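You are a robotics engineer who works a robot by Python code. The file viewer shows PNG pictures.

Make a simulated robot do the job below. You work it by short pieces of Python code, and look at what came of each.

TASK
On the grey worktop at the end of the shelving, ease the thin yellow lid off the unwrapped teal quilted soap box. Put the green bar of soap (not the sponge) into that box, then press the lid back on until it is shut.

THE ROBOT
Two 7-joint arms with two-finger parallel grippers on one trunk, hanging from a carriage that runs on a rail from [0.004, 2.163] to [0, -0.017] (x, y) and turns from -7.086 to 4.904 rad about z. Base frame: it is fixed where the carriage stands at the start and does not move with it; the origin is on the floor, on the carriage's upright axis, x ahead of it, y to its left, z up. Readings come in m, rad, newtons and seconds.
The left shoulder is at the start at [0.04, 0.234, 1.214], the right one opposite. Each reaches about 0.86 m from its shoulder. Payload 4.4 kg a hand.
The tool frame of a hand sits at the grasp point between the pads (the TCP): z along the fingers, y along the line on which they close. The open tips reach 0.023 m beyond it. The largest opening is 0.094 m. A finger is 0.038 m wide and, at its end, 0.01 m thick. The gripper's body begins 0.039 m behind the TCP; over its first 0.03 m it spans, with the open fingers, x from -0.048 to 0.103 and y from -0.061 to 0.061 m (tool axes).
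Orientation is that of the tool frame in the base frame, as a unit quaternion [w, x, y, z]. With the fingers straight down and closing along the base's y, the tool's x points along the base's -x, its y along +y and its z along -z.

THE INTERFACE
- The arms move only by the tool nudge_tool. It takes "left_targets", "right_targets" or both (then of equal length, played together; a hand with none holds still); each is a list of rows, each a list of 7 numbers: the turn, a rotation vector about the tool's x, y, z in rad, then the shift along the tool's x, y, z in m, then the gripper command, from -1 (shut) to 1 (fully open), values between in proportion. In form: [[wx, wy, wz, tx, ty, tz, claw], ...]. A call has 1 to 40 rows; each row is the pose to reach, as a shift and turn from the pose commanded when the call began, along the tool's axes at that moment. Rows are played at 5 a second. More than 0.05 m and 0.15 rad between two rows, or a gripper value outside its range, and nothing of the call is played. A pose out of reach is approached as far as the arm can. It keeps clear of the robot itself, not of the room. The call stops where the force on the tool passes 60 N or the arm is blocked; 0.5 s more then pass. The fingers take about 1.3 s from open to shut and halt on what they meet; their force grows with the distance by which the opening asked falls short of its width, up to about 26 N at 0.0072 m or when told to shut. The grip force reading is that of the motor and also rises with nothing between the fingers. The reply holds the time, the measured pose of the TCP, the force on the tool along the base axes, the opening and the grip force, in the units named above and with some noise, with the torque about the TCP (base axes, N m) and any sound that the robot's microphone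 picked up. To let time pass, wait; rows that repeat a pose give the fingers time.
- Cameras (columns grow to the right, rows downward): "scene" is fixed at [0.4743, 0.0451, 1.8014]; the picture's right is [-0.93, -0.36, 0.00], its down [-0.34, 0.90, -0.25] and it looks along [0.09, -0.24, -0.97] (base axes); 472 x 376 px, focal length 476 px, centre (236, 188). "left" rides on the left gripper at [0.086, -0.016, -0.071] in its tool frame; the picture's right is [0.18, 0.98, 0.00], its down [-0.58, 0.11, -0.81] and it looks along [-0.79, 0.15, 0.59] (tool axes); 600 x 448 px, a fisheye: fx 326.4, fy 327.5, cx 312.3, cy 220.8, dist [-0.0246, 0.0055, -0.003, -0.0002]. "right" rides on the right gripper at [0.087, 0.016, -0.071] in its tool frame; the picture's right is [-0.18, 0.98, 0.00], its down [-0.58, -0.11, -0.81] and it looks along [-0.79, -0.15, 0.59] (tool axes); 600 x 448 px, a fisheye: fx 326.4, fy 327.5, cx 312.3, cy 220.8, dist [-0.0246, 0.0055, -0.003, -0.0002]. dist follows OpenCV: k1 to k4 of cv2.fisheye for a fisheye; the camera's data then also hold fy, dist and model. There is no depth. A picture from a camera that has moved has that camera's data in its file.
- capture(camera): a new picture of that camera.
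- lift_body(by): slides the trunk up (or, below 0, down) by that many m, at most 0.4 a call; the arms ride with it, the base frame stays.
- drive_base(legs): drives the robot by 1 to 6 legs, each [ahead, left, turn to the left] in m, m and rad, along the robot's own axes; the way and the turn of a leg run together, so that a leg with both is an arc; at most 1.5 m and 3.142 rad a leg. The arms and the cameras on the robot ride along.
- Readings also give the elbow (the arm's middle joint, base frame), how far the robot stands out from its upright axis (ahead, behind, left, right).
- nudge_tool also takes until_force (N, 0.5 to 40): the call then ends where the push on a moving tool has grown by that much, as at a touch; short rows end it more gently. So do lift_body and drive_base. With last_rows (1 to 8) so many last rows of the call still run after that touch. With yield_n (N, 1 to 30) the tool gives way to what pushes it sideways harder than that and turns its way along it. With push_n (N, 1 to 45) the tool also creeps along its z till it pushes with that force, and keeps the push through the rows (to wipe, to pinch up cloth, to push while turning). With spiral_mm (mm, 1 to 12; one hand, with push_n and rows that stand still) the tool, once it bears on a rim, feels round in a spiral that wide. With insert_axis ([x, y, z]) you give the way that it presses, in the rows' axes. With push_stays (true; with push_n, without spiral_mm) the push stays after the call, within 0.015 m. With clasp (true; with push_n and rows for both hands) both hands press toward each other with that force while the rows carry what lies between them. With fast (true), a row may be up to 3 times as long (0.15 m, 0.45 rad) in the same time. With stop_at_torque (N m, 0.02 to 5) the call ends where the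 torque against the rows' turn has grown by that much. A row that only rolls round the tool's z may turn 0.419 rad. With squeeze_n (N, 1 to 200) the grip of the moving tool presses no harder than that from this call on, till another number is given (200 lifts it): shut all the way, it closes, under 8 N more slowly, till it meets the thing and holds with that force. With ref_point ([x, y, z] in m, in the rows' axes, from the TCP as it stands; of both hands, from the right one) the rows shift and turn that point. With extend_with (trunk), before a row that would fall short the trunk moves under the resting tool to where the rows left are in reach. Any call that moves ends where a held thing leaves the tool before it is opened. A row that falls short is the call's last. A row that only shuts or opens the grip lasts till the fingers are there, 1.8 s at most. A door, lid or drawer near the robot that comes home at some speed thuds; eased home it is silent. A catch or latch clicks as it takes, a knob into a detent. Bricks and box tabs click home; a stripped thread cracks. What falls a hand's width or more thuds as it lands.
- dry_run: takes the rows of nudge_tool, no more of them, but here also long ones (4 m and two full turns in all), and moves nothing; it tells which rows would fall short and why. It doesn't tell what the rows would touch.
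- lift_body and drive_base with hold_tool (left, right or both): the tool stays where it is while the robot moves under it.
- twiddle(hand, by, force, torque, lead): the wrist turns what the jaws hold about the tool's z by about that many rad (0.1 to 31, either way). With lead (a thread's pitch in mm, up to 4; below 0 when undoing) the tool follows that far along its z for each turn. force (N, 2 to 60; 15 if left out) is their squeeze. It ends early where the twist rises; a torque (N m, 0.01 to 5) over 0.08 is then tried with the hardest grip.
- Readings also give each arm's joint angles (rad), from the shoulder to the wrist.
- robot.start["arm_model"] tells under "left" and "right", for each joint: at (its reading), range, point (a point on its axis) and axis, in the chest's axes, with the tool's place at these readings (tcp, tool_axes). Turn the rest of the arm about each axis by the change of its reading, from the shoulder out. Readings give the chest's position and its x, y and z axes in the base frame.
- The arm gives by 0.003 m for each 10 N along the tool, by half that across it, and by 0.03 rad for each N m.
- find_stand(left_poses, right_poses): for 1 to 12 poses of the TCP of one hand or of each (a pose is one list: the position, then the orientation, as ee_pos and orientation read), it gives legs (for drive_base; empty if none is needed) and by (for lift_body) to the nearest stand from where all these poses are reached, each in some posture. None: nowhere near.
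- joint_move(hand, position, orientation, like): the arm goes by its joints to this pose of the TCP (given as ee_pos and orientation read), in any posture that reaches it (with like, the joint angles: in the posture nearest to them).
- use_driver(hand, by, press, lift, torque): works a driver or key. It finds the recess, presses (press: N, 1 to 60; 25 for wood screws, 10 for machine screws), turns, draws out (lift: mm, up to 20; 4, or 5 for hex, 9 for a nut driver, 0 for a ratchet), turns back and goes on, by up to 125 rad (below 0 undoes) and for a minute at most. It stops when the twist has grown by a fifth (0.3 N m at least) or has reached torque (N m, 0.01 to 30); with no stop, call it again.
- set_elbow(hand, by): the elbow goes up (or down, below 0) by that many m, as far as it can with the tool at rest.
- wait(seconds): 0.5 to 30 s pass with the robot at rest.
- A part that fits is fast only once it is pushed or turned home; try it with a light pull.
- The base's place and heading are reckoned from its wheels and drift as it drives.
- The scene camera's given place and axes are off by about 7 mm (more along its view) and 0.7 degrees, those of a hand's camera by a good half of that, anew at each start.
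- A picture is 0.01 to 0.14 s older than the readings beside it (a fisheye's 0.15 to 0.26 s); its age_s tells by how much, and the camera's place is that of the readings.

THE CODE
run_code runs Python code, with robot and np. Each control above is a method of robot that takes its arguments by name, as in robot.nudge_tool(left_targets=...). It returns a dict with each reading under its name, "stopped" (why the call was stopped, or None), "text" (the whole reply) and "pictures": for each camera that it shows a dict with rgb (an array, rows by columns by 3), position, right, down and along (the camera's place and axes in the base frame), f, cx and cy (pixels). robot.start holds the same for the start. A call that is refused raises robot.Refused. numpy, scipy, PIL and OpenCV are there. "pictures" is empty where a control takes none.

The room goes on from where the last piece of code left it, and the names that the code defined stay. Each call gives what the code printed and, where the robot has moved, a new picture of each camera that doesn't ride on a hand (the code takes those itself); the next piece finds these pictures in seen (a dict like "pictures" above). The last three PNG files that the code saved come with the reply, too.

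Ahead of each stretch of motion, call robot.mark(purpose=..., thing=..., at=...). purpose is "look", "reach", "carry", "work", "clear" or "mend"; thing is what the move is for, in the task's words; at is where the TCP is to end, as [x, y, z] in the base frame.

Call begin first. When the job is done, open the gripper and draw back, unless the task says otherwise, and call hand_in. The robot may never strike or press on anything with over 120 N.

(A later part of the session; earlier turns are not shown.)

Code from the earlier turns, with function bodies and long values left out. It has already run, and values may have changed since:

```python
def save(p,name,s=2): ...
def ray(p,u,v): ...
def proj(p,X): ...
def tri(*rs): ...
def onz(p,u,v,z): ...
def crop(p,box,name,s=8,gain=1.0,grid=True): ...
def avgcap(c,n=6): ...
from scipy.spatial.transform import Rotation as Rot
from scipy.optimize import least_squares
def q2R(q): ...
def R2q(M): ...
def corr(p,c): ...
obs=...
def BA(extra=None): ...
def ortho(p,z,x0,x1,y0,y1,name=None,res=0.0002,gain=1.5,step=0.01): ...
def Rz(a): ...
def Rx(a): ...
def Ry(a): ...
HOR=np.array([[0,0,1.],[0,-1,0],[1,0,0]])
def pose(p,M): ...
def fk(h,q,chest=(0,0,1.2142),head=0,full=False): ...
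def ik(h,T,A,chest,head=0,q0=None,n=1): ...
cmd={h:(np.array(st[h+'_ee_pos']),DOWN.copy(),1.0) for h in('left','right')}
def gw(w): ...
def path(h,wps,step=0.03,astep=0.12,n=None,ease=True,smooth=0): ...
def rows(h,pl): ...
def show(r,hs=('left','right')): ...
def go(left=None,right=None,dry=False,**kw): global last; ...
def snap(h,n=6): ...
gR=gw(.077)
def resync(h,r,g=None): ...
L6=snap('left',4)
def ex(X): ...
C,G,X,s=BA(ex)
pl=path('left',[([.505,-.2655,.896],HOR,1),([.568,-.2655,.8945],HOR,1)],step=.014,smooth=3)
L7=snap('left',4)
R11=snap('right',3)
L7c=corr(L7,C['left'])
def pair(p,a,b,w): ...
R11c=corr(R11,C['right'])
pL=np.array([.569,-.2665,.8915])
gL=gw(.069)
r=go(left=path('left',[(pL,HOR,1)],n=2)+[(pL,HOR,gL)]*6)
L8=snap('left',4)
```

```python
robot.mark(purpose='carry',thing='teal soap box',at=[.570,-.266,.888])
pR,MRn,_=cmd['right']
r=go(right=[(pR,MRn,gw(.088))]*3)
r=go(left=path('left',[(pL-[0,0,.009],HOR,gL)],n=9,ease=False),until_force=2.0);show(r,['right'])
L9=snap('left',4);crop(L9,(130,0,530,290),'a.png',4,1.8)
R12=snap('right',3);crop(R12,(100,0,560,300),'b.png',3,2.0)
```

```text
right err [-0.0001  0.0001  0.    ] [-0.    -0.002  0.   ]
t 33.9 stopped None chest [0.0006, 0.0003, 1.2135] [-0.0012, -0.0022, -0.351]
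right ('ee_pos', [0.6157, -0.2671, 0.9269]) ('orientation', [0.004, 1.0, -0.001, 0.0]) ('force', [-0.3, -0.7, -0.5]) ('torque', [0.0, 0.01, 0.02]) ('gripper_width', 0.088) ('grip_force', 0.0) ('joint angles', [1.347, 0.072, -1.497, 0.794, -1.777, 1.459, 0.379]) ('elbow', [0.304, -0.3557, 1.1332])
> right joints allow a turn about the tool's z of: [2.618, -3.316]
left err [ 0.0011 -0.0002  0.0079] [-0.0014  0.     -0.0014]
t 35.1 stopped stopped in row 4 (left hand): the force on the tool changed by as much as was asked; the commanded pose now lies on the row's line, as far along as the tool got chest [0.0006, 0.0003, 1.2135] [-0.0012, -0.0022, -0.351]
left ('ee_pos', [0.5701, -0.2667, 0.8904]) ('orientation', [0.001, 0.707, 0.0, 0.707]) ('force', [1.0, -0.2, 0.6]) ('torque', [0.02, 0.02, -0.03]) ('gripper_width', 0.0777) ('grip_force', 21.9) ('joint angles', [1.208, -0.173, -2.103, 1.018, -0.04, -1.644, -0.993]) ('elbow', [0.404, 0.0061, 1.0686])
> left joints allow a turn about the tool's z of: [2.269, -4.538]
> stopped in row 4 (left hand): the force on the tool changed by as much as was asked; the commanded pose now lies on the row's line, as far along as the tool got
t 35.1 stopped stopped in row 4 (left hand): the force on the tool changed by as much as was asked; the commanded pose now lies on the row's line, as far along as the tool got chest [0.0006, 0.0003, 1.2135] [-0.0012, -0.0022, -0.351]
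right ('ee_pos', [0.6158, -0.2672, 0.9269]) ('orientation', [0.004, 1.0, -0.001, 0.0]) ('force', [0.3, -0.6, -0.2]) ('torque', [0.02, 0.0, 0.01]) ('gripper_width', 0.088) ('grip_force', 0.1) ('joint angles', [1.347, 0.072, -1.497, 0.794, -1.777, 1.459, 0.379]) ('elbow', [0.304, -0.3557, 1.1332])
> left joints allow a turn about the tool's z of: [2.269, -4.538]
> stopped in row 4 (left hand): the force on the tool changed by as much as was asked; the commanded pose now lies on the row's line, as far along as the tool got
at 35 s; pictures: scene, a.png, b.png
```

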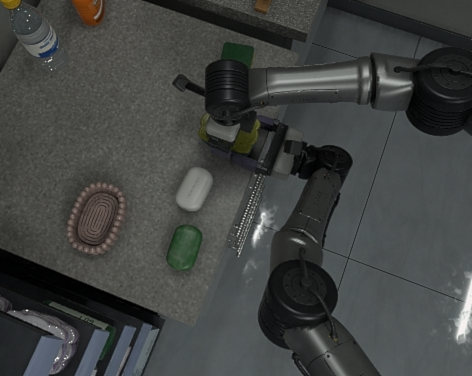

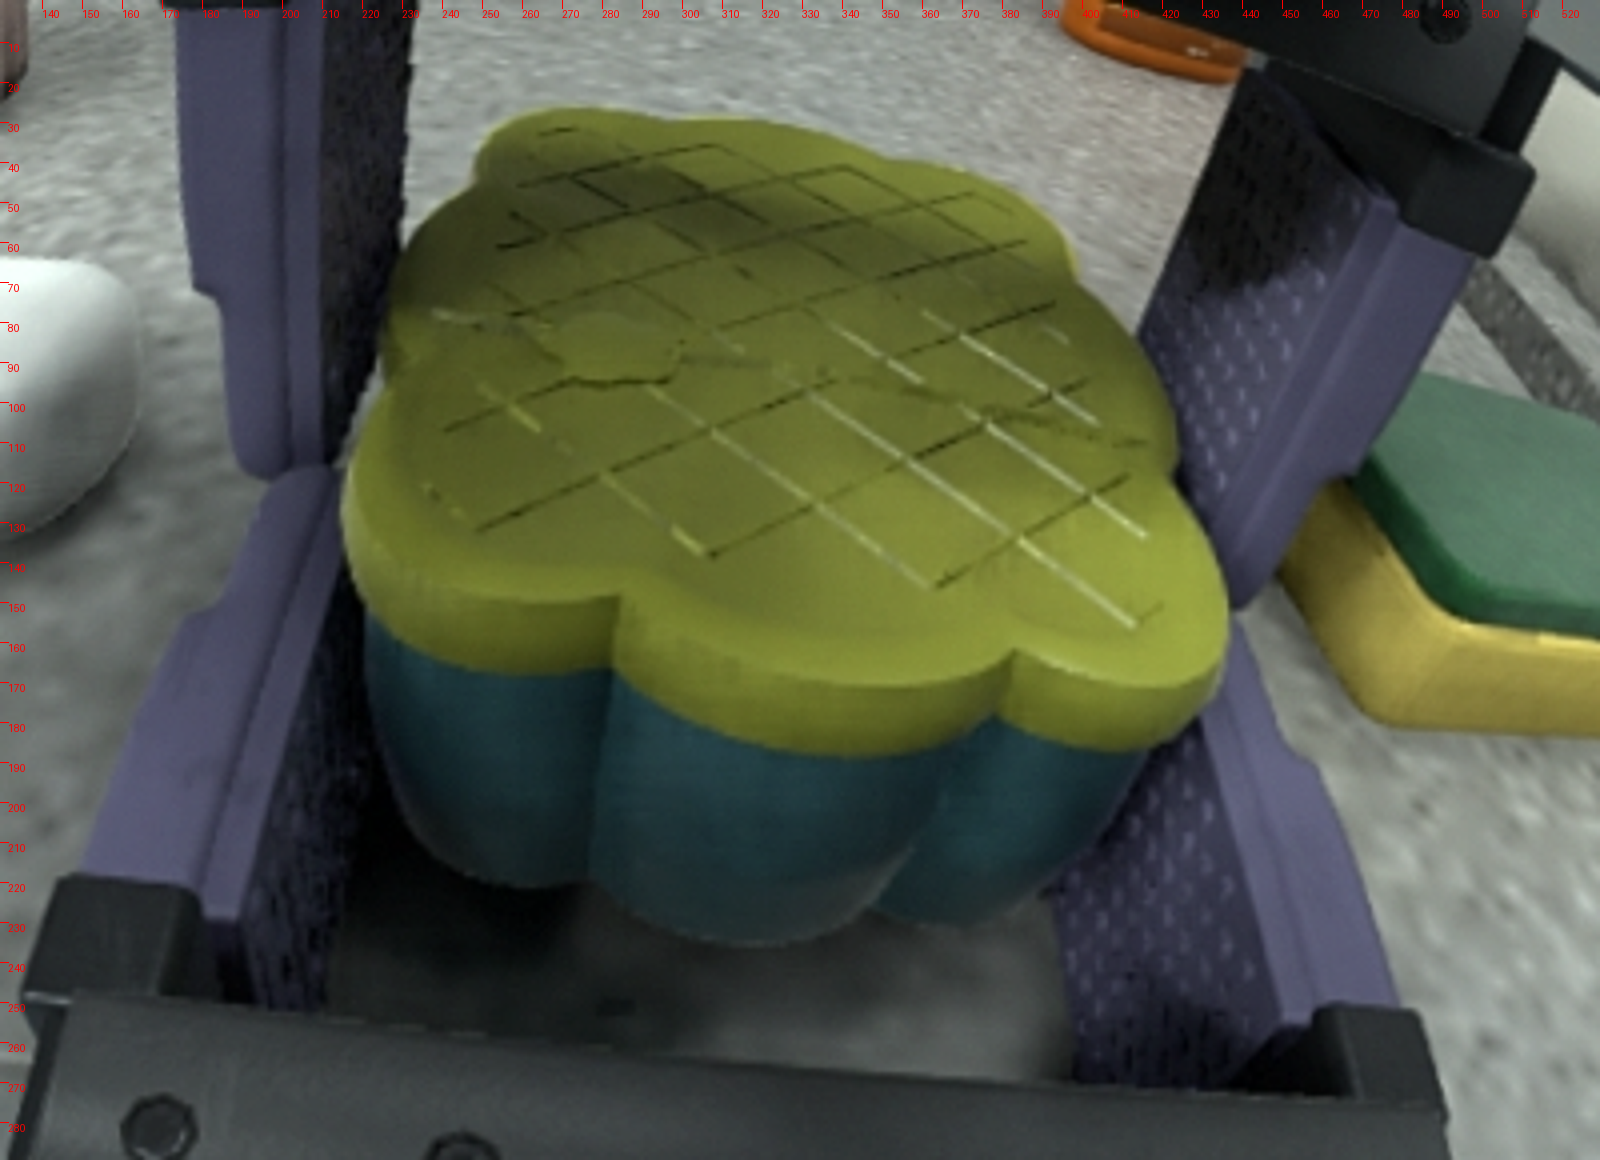

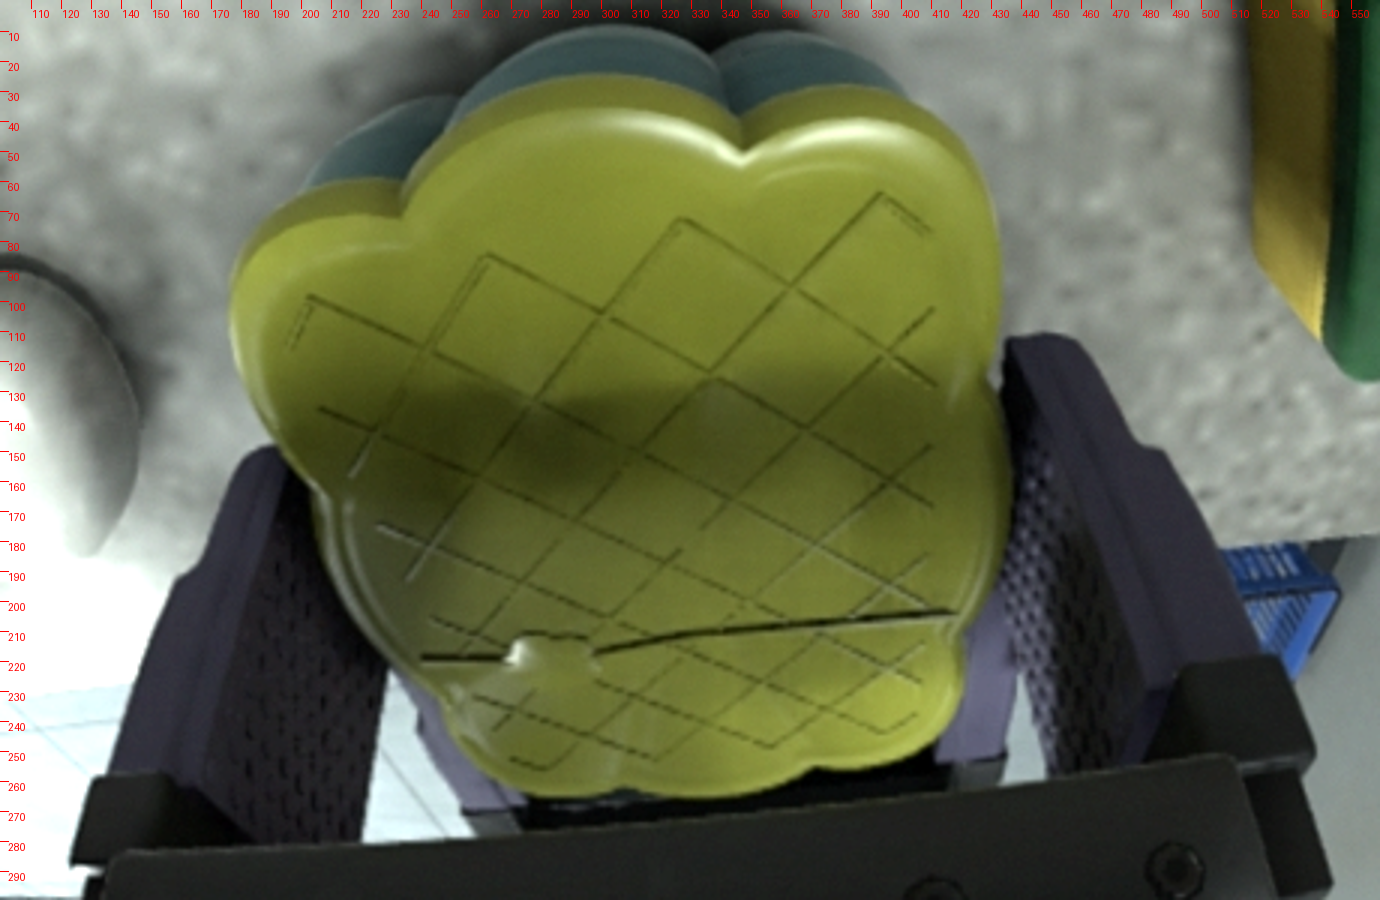

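```python
robot.mark(purpose='reach',thing='thin yellow lid',at=[.616,-.2675,.935])
pR2=pR+[0,-.0003,.008]
r=go(right=path('right',[(pR2,MRn,gw(.088))],n=3)+[(pR2,MRn,gR)]*5);show(r,['left'])
L10=snap('left',3);crop(L10,(130,0,530,290),'a.png',3,1.8)
R13=snap('right',3);crop(R13,(100,0,560,300),'b.png',3,2.0)
```

```text
right err [0.0001 0.     0.0002] [-0.    -0.004  0.   ]
t 37.2 stopped None chest [0.0006, 0.0003, 1.2135] [-0.0012, -0.0022, -0.351]
right ('ee_pos', [0.6159, -0.2675, 0.9351]) ('orientation', [0.004, 1.0, -0.001, 0.001]) ('force', [-0.6, -0.5, 0.4]) ('torque', [-0.01, -0.03, 0.02]) ('gripper_width', 0.0809) ('grip_force', 15.1) ('joint angles', [1.358, 0.077, -1.494, 0.806, -1.772, 1.47, 0.384]) ('elbow', [0.3045, -0.3582, 1.1377])
> right joints allow a turn about the tool's z of: [2.618, -3.316]
t 37.2 stopped None chest [0.0006, 0.0003, 1.2135] [-0.0012, -0.0022, -0.351]
left ('ee_pos', [0.5701, -0.2666, 0.8904]) ('orientation', [0.001, 0.707, -0.001, 0.707]) ('force', [-0.1, 0.1, 0.2]) ('torque', [0.02, 0.01, 0.0]) ('gripper_width', 0.0777) ('grip_force', 22.2) ('joint angles', [1.208, -0.171, -2.103, 1.018, -0.04, -1.646, -0.993]) ('elbow', [0.404, 0.0061, 1.0686])
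> right joints allow a turn about the tool's z of: [2.618, -3.316]
at 37 s; pictures: scene, a.png, b.png
```

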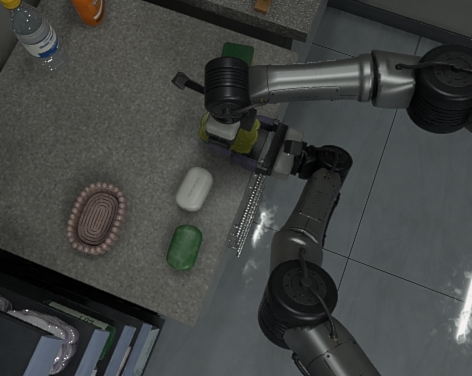

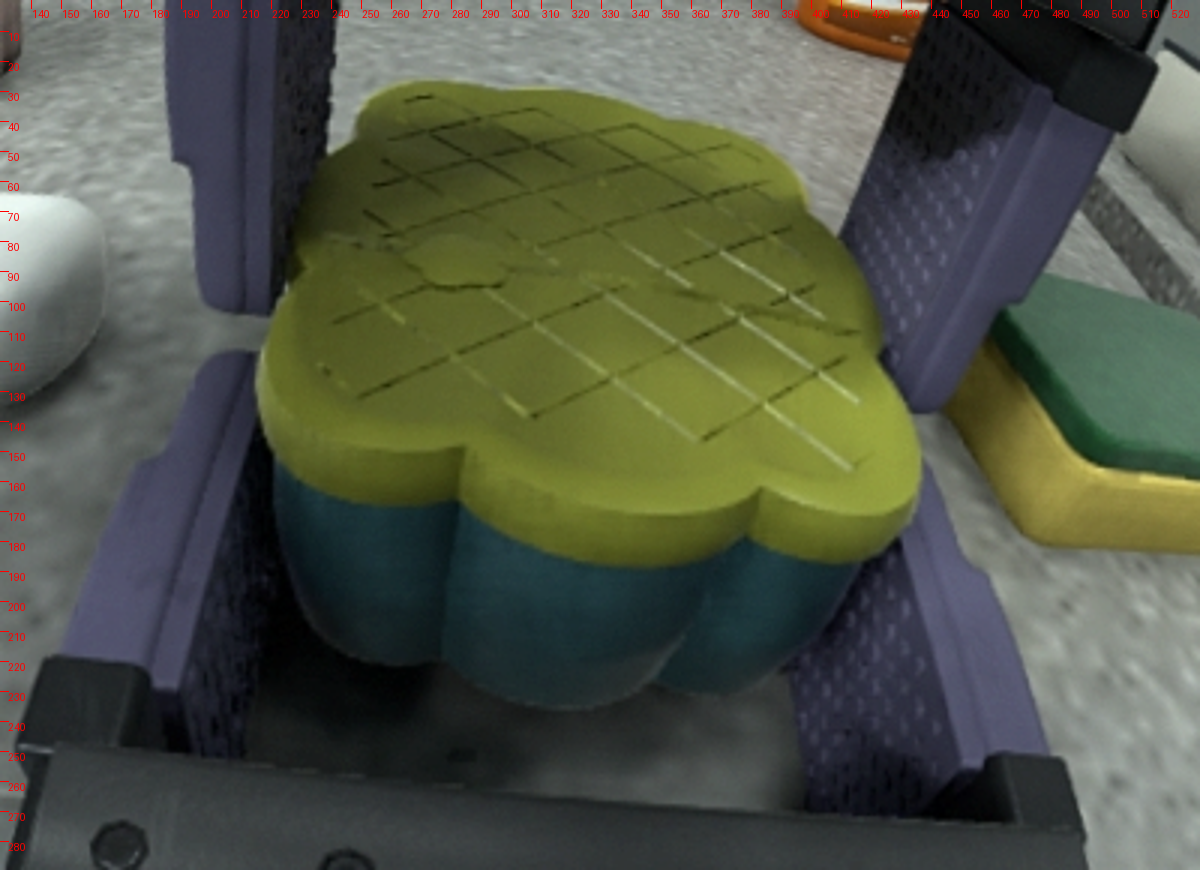

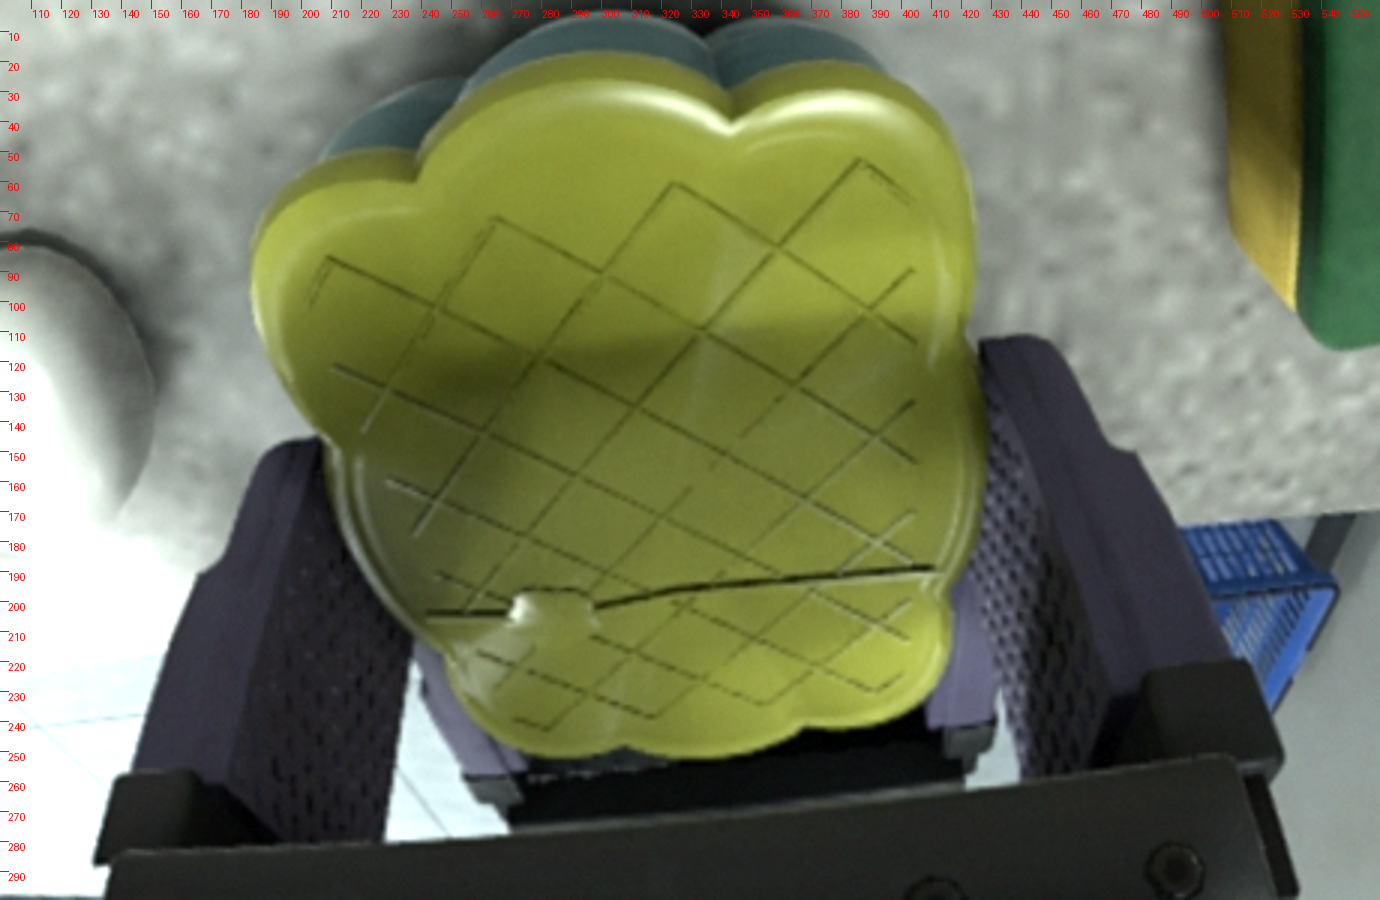

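```python
robot.mark(purpose='work',thing='thin yellow lid',at=[.616,-.2675,.948])
r=go(right=path('right',[(pR2+[0,0,.013],MRn,gR)],n=10,ease=False),until_force=14);show(r,['left'])
L11=snap('left',3);crop(L11,(130,0,530,290),'a.png',3,1.8)
R14=snap('right',3);crop(R14,(100,0,560,300),'b.png',3,2.0)
```

```text
right err [-0.0017  0.0004 -0.0021] [-0.    -0.004  0.   ]
t 39.6 stopped None chest [0.0006, 0.0003, 1.2135] [-0.0012, -0.0022, -0.351]
right ('ee_pos', [0.6141, -0.2671, 0.9458]) ('orientation', [0.004, 1.0, -0.001, 0.001]) ('force', [-1.2, 1.1, -8.2]) ('torque', [-0.06, 0.03, -0.04]) ('gripper_width', 0.081) ('grip_force', 14.8) ('joint angles', [1.372, 0.089, -1.489, 0.833, -1.766, 1.487, 0.396]) ('elbow', [0.3032, -0.3614, 1.1384])
> right joints allow a turn about the tool's z of: [2.618, -3.316]
t 39.6 stopped None chest [0.0006, 0.0003, 1.2135] [-0.0012, -0.0022, -0.351]
left ('ee_pos', [0.5701, -0.2672, 0.8926]) ('orientation', [0.001, 0.705, 0.0, 0.71]) ('force', [1.8, 0.2, 6.3]) ('torque', [0.06, -0.19, 0.0]) ('gripper_width', 0.0777) ('grip_force', 22.8) ('joint angles', [1.211, -0.173, -2.105, 1.014, -0.045, -1.648, -0.993]) ('elbow', [0.3997, 0.0087, 1.0684])
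> right joints allow a turn about the tool's z of: [2.618, -3.316]
at 40 s; pictures: scene, a.png, b.png
```

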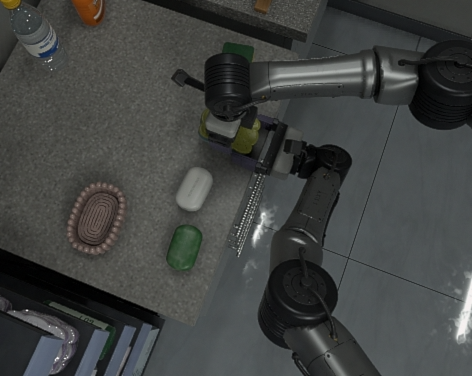

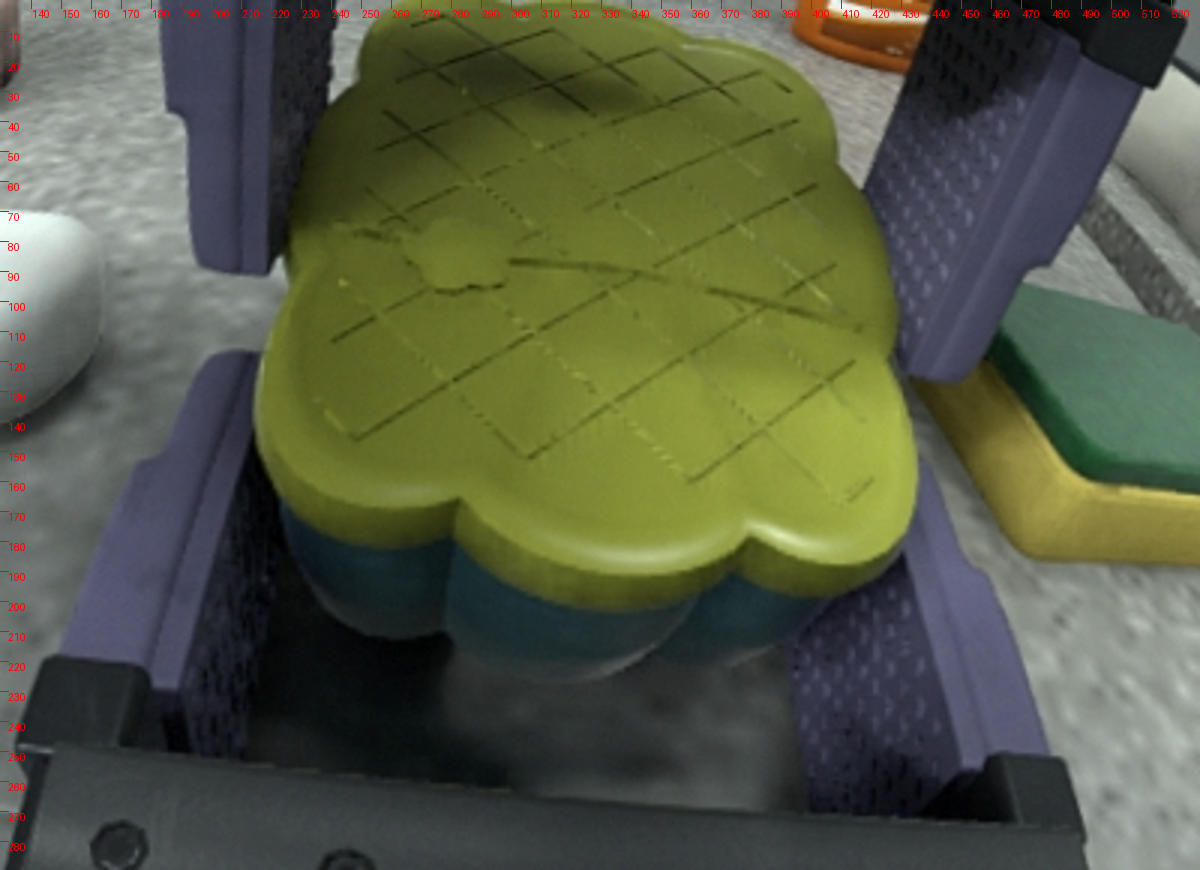

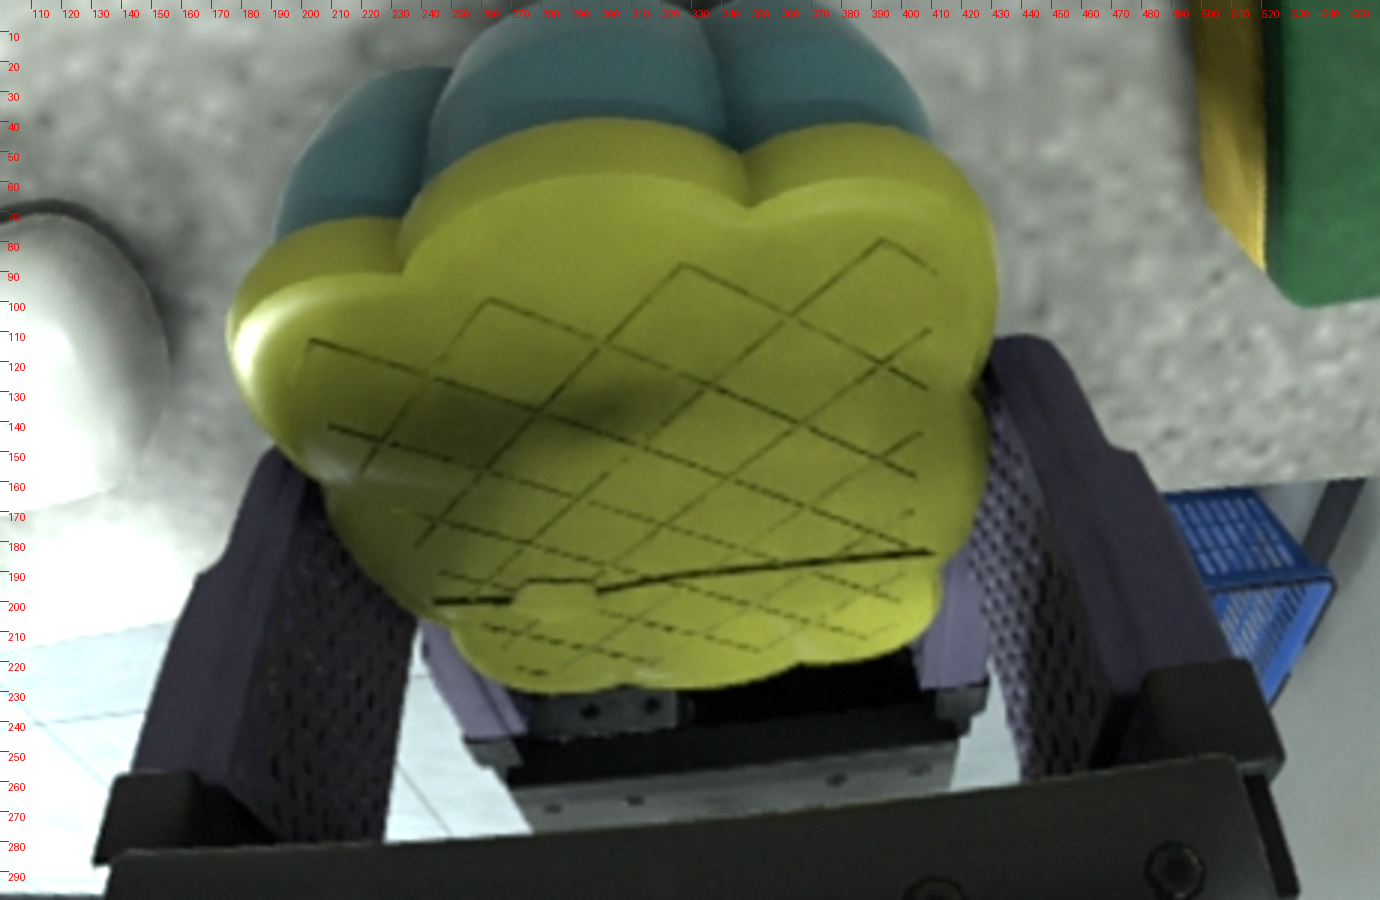

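```python
QM=np.array([[s*.0455,v,0] for s in(1,-1) for v in(.0273,.0091,-.0091,-.0273)])
def pnp(ps,x0=[.616,-.267,.92,0,0,0]):
    def f(x):
        Rm=Rot.from_rotvec(x[3:]).as_matrix()
        return np.concatenate([(proj(p,Mo@Rm.T+x[:3])-np.array(uv)).ravel() for p,Mo,uv in ps])
    s=least_squares(f,x0);return s.x[:3],np.degrees(s.x[3:]),s.fun.std()
cr=lambda p:corr(p,C['right']);cl=lambda p:corr(p,C['left'])
print(pnp([(cr(R13),QM,[(208.5,85.5),(264,72),(323,60.5),(385,52.5),(283,243),(317,238.5),(354,234.5),(391,230)])]))
print(pnp([(cr(R14),QM,[(203,112.5),(262,99),(326,87.5),(392,79.5),(284,224),(318,220.5),(354,217),(389,212.5)])]))
print(cmd['left'][0],cmd['right'][0])
R15=snap('right',2);print(np.abs(R15['rgb'].astype(float)-R14['rgb']).mean());crop(R15,(100,0,560,300),'b.png',3,2.0)
```

```text
(array([ 0.6159, -0.2681,  0.9202]), array([0.0985, 0.7247, 0.2055]), np.float64(0.35360420413551447))
(array([ 0.6128, -0.2689,  0.9287]), array([ -1.0103, -13.5503,   0.573 ]), np.float64(0.33935700881975006))
[ 0.5701 -0.2667  0.8904] [ 0.6158 -0.2675  0.9479]
0.726749751984127
at 40 s; pictures: b.png
```

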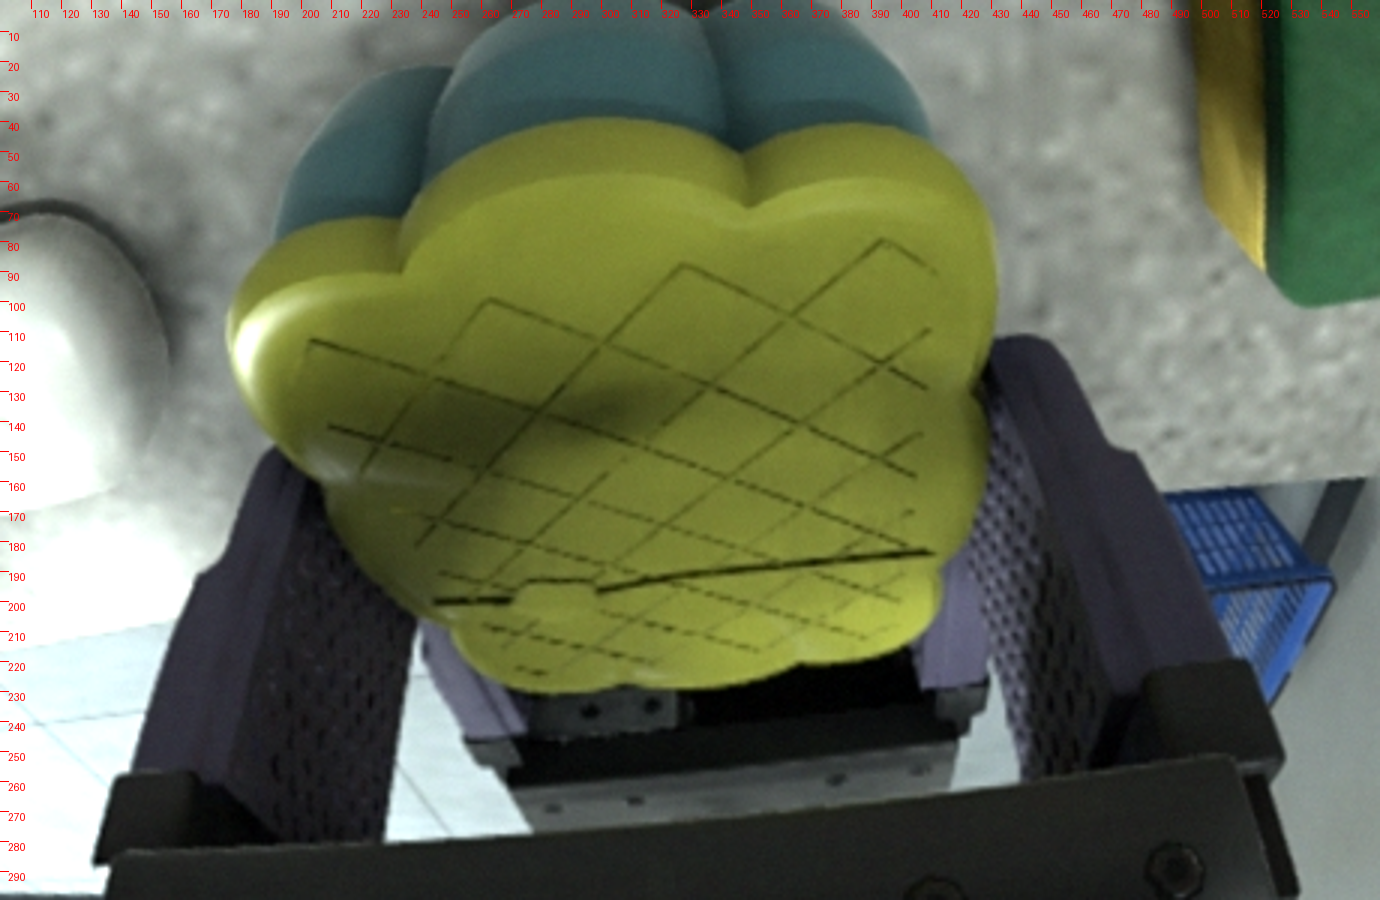

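```python
robot.mark(purpose='mend',thing='teal soap box',at=[.616,-.2675,.932])
r=go(right=path('right',[(pR2+[0,0,-.003],MRn,gR)],n=7,ease=False));show(r,['left'])
L12=snap('left',3);crop(L12,(130,0,530,290),'a.png',3,1.8)
R16=snap('right',3);crop(R16,(100,0,560,300),'b.png',3,2.0)
```

```text
right err [0.0019 0.0009 0.0043] [-0.    -0.008  0.   ]
t 41.4 stopped None chest [0.0006, 0.0003, 1.2128] [-0.0012, -0.0022, -0.351]
right ('ee_pos', [0.6177, -0.2666, 0.9362]) ('orientation', [0.004, 1.0, -0.001, 0.003]) ('force', [0.8, -0.8, 5.4]) ('torque', [-0.08, 0.06, 0.01]) ('gripper_width', 0.081) ('grip_force', 15.4) ('joint angles', [1.361, 0.079, -1.494, 0.81, -1.773, 1.468, 0.386]) ('elbow', [0.3047, -0.355, 1.1403])
> right joints allow a turn about the tool's z of: [2.618, -3.316]
t 41.4 stopped None chest [0.0006, 0.0003, 1.2128] [-0.0012, -0.0022, -0.351]
left ('ee_pos', [0.5725, -0.2687, 0.8902]) ('orientation', [0.001, 0.709, -0.001, 0.705]) ('force', [2.8, 0.1, 0.6]) ('torque', [0.08, 0.15, -0.02]) ('gripper_width', 0.0777) ('grip_force', 22.3) ('joint angles', [1.208, -0.171, -2.101, 1.018, -0.038, -1.641, -0.997]) ('elbow', [0.4009, 0.005, 1.0703])
> right joints allow a turn about the tool's z of: [2.618, -3.316]
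at 41 s; pictures: scene, a.png, b.png
```

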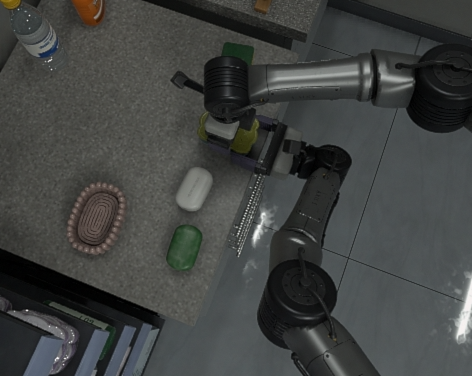

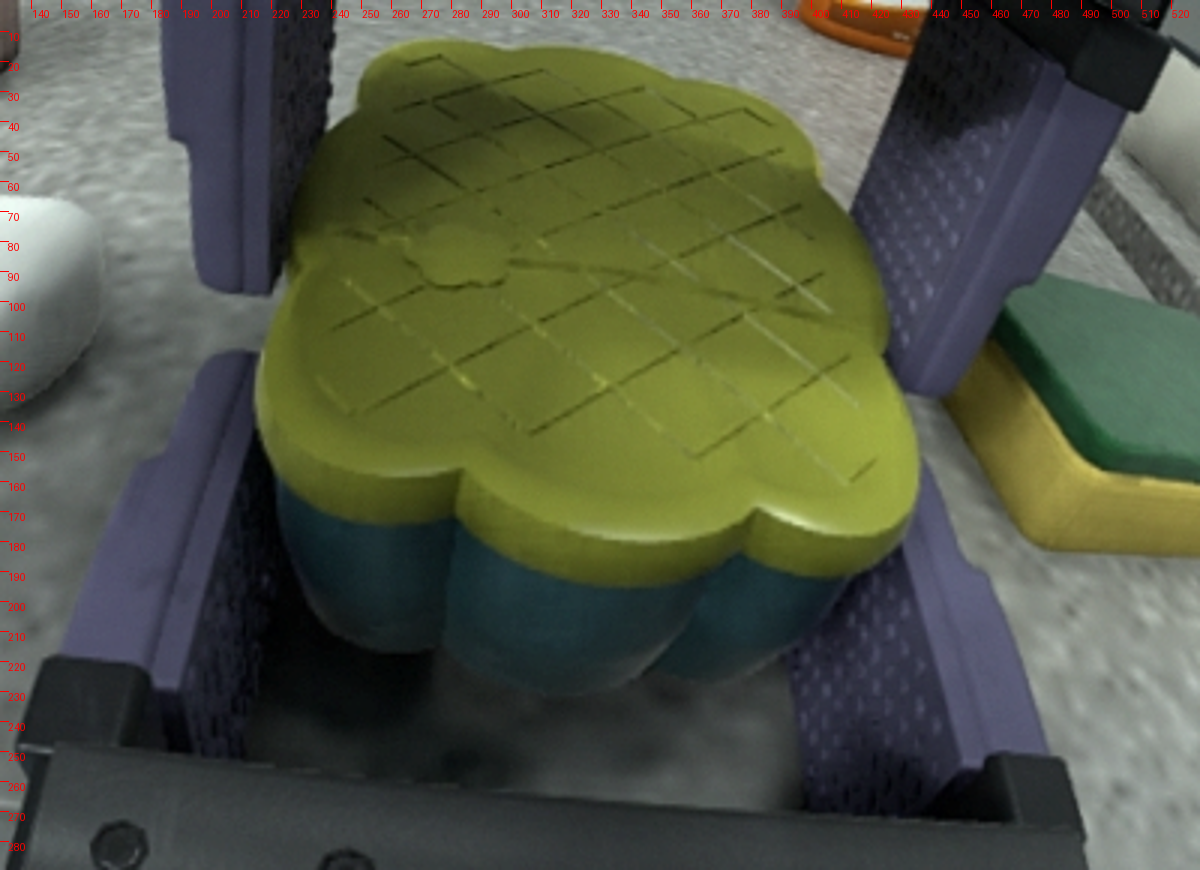

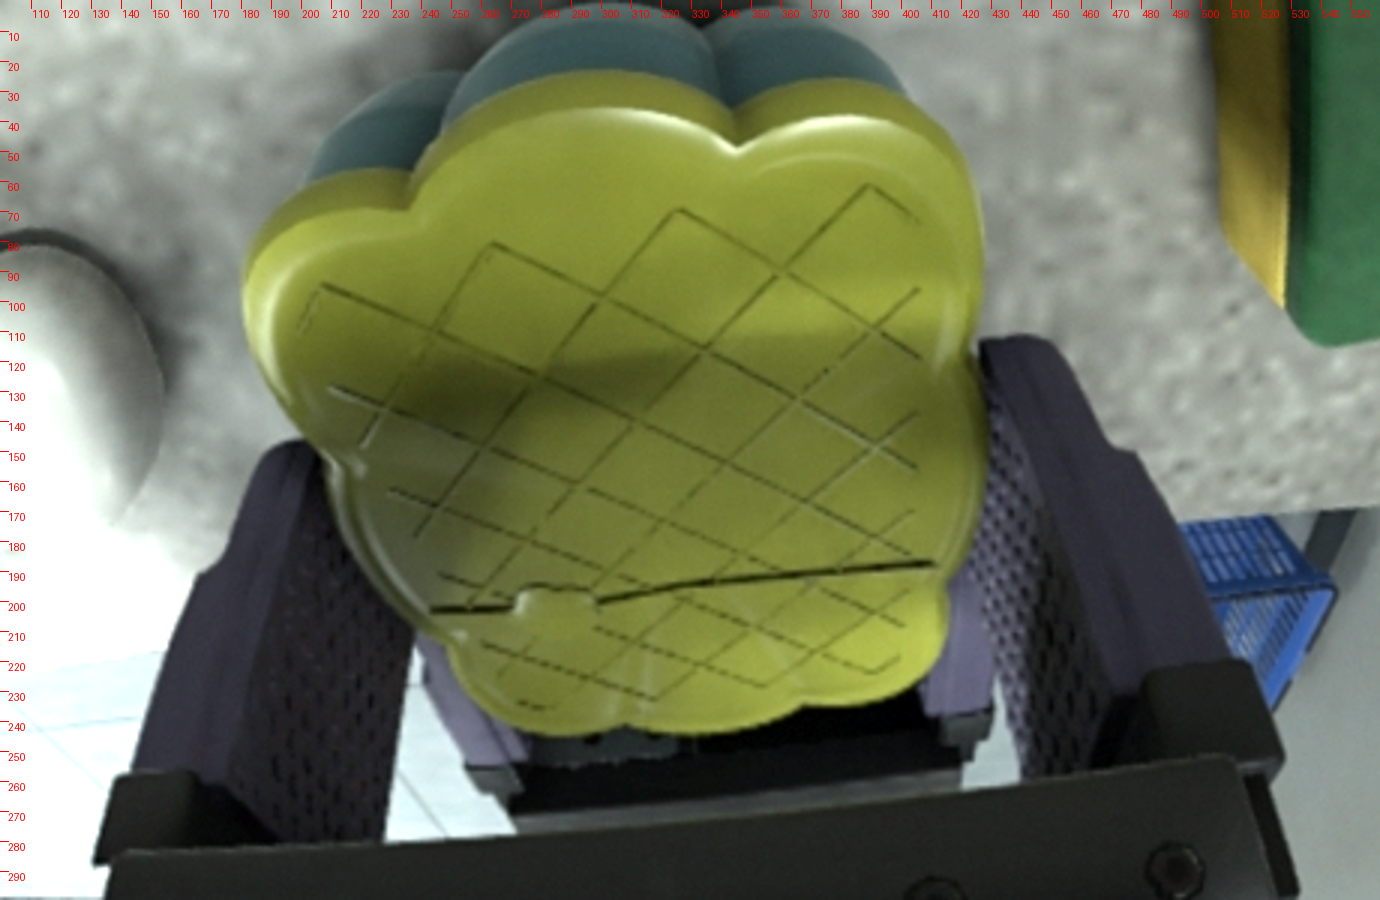

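```python
print(pnp([(cr(R16),QM,[(207,94.5),(263,80.5),(325,69),(388,61),(283,236),(317.5,232),(354,228),(390,223.5)])]))
pl0=cmd['left'][0];pr0=cmd['right'][0]
pll=[(pl0,HOR,gw(.094))]*3+[(pl0+[0,-.0005,.001],HOR,1)]*4
plr=[(pr0,MRn,gR)]*3+[(pr0-[0,0,.001*k],MRn,gR) for k in(1,2,3,3)]
r=go(left=pll,right=plr)
L13=snap('left',3);crop(L13,(130,0,530,290),'a.png',3,1.8)
R17=snap('right',3);crop(R17,(100,0,560,300),'b.png',3,2.0)
```

```text
(array([ 0.6158, -0.2683,  0.9198]), array([-0.0698, -4.8726,  0.1599]), np.float64(0.13572511812572755))
left err [-0.0006 -0.0006 -0.0011] [-0.0014  0.0042 -0.0042]
right err [-0.0009  0.0002  0.0013] [ 0.004 -0.    -0.   ]
t 42.9 stopped None chest [0.001, -0.0, 1.2114] [-0.0012, -0.0022, -0.351]
left ('ee_pos', [0.5695, -0.2678, 0.8903]) ('orientation', [0.002, 0.709, -0.001, 0.706]) ('force', [-0.3, -0.6, 0.1]) ('torque', [-0.02, 0.01, -0.02]) ('gripper_width', 0.0933) ('grip_force', 0.0) ('joint angles', [1.211, -0.171, -2.1, 1.021, -0.038, -1.644, -0.998]) ('elbow', [0.4046, 0.0062, 1.0709])
right ('ee_pos', [0.6149, -0.2673, 0.9302]) ('orientation', [0.002, 1.0, -0.001, -0.001]) ('force', [-0.5, 0.1, 2.9]) ('torque', [0.06, 0.07, -0.03]) ('gripper_width', 0.081) ('grip_force', 15.0) ('joint angles', [1.351, 0.073, -1.496, 0.796, -1.772, 1.463, 0.377]) ('elbow', [0.3037, -0.3557, 1.1358])
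> left joints allow a turn about the tool's z of: [2.269, -4.538]
> right joints allow a turn about the tool's z of: [2.618, -3.316]
at 43 s; pictures: scene, a.png, b.png
```

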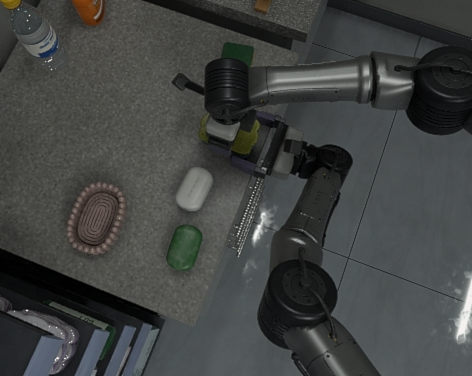

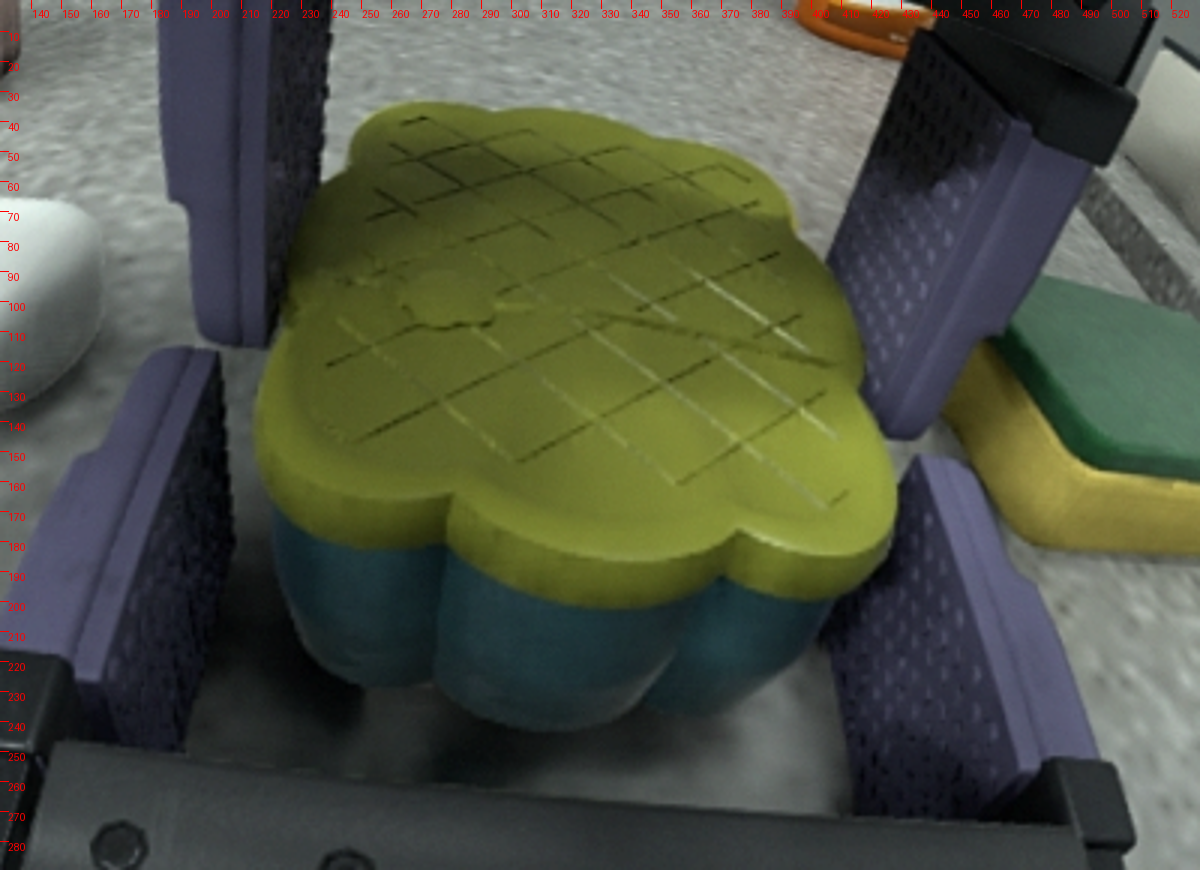

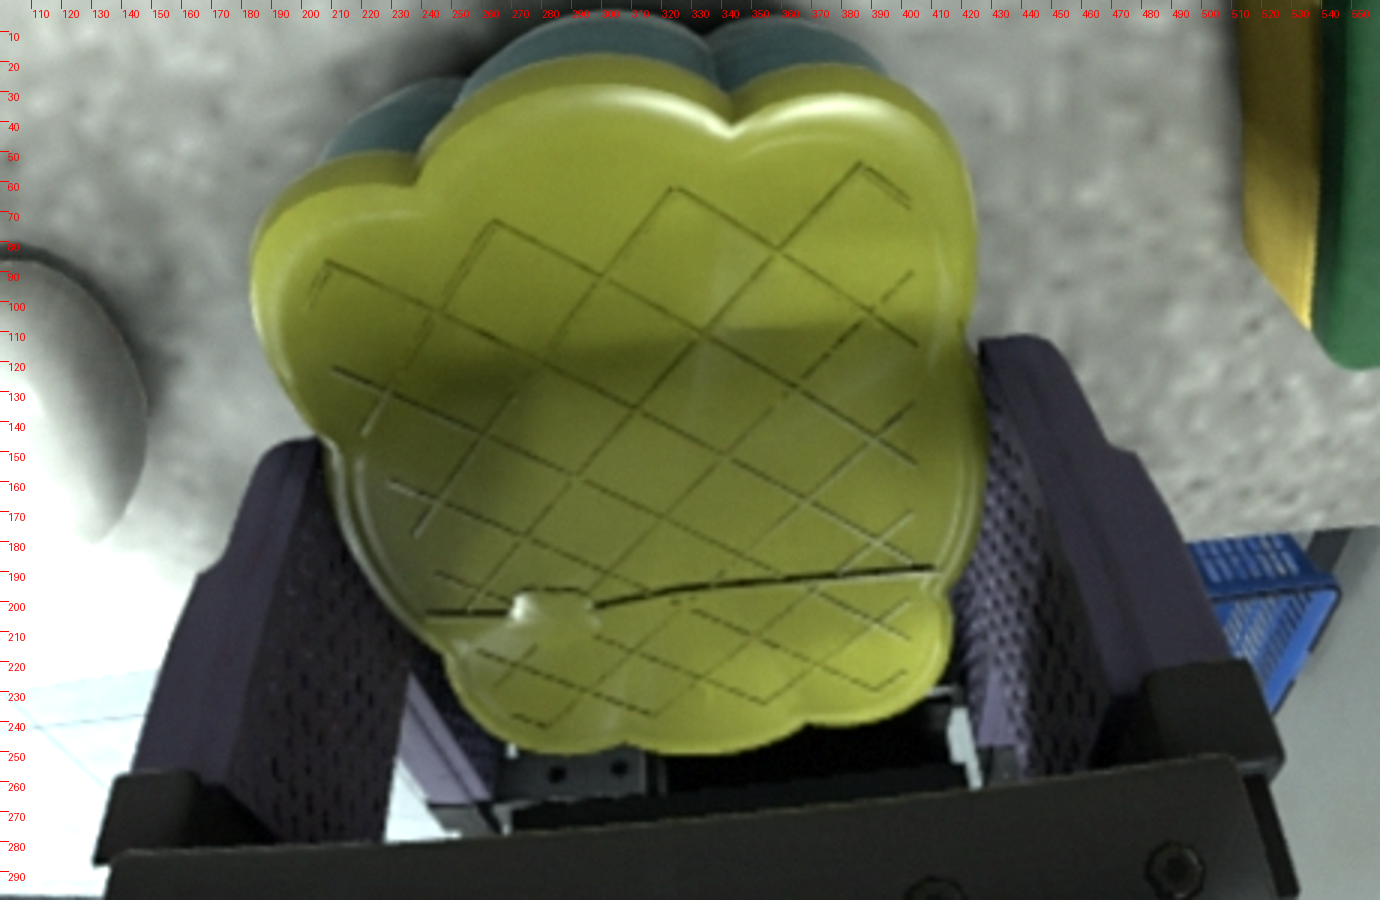

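```python
robot.mark(purpose='mend',thing='teal soap box',at=[.597,-.2675,.937])
pR3=np.array([.5972,-.2675,.9372]);pL3=np.array([.5735,-.2668,.8915])
plr=path('right',[([.615,-.2675,.9378],MRn,gR),(pR3,MRn,gR)],n=10)
pll=path('left',[(pL3,HOR,1)],n=10)
r=go(left=pll,right=plr,until_force=8)
L14=snap('left',3);crop(L14,(130,0,530,290),'a.png',3,1.8)
R18=snap('right',3);crop(R18,(100,0,560,300),'b.png',3,2.0)
```

```text
left err [-0.0007 -0.0008  0.0012] [ 0.      0.0028 -0.0028]
right err [-0.0009  0.0013  0.0005] [ 0.002 -0.002  0.   ]
t 45.4 stopped None chest [0.0009, 0.0002, 1.2114] [-0.0012, -0.0022, -0.351]
left ('ee_pos', [0.5728, -0.2676, 0.8927]) ('orientation', [0.001, 0.708, -0.001, 0.706]) ('force', [-0.2, -0.3, 0.3]) ('torque', [-0.02, 0.0, 0.0]) ('gripper_width', 0.0933) ('grip_force', 0.2) ('joint angles', [1.213, -0.169, -2.098, 1.016, -0.038, -1.637, -0.998]) ('elbow', [0.4004, 0.0091, 1.0678])
right ('ee_pos', [0.5963, -0.2662, 0.9377]) ('orientation', [0.003, 1.0, -0.001, 0.0]) ('force', [-0.2, 0.1, -0.3]) ('torque', [0.01, 0.02, 0.02]) ('gripper_width', 0.0812) ('grip_force', 15.6) ('joint angles', [1.353, 0.152, -1.499, 0.967, -1.775, 1.484, 0.468]) ('elbow', [0.2936, -0.3809, 1.1346])
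> left joints allow a turn about the tool's z of: [2.269, -4.538]
> right joints allow a turn about the tool's z of: [2.618, -3.491]
at 45 s; pictures: scene, a.png, b.png
```

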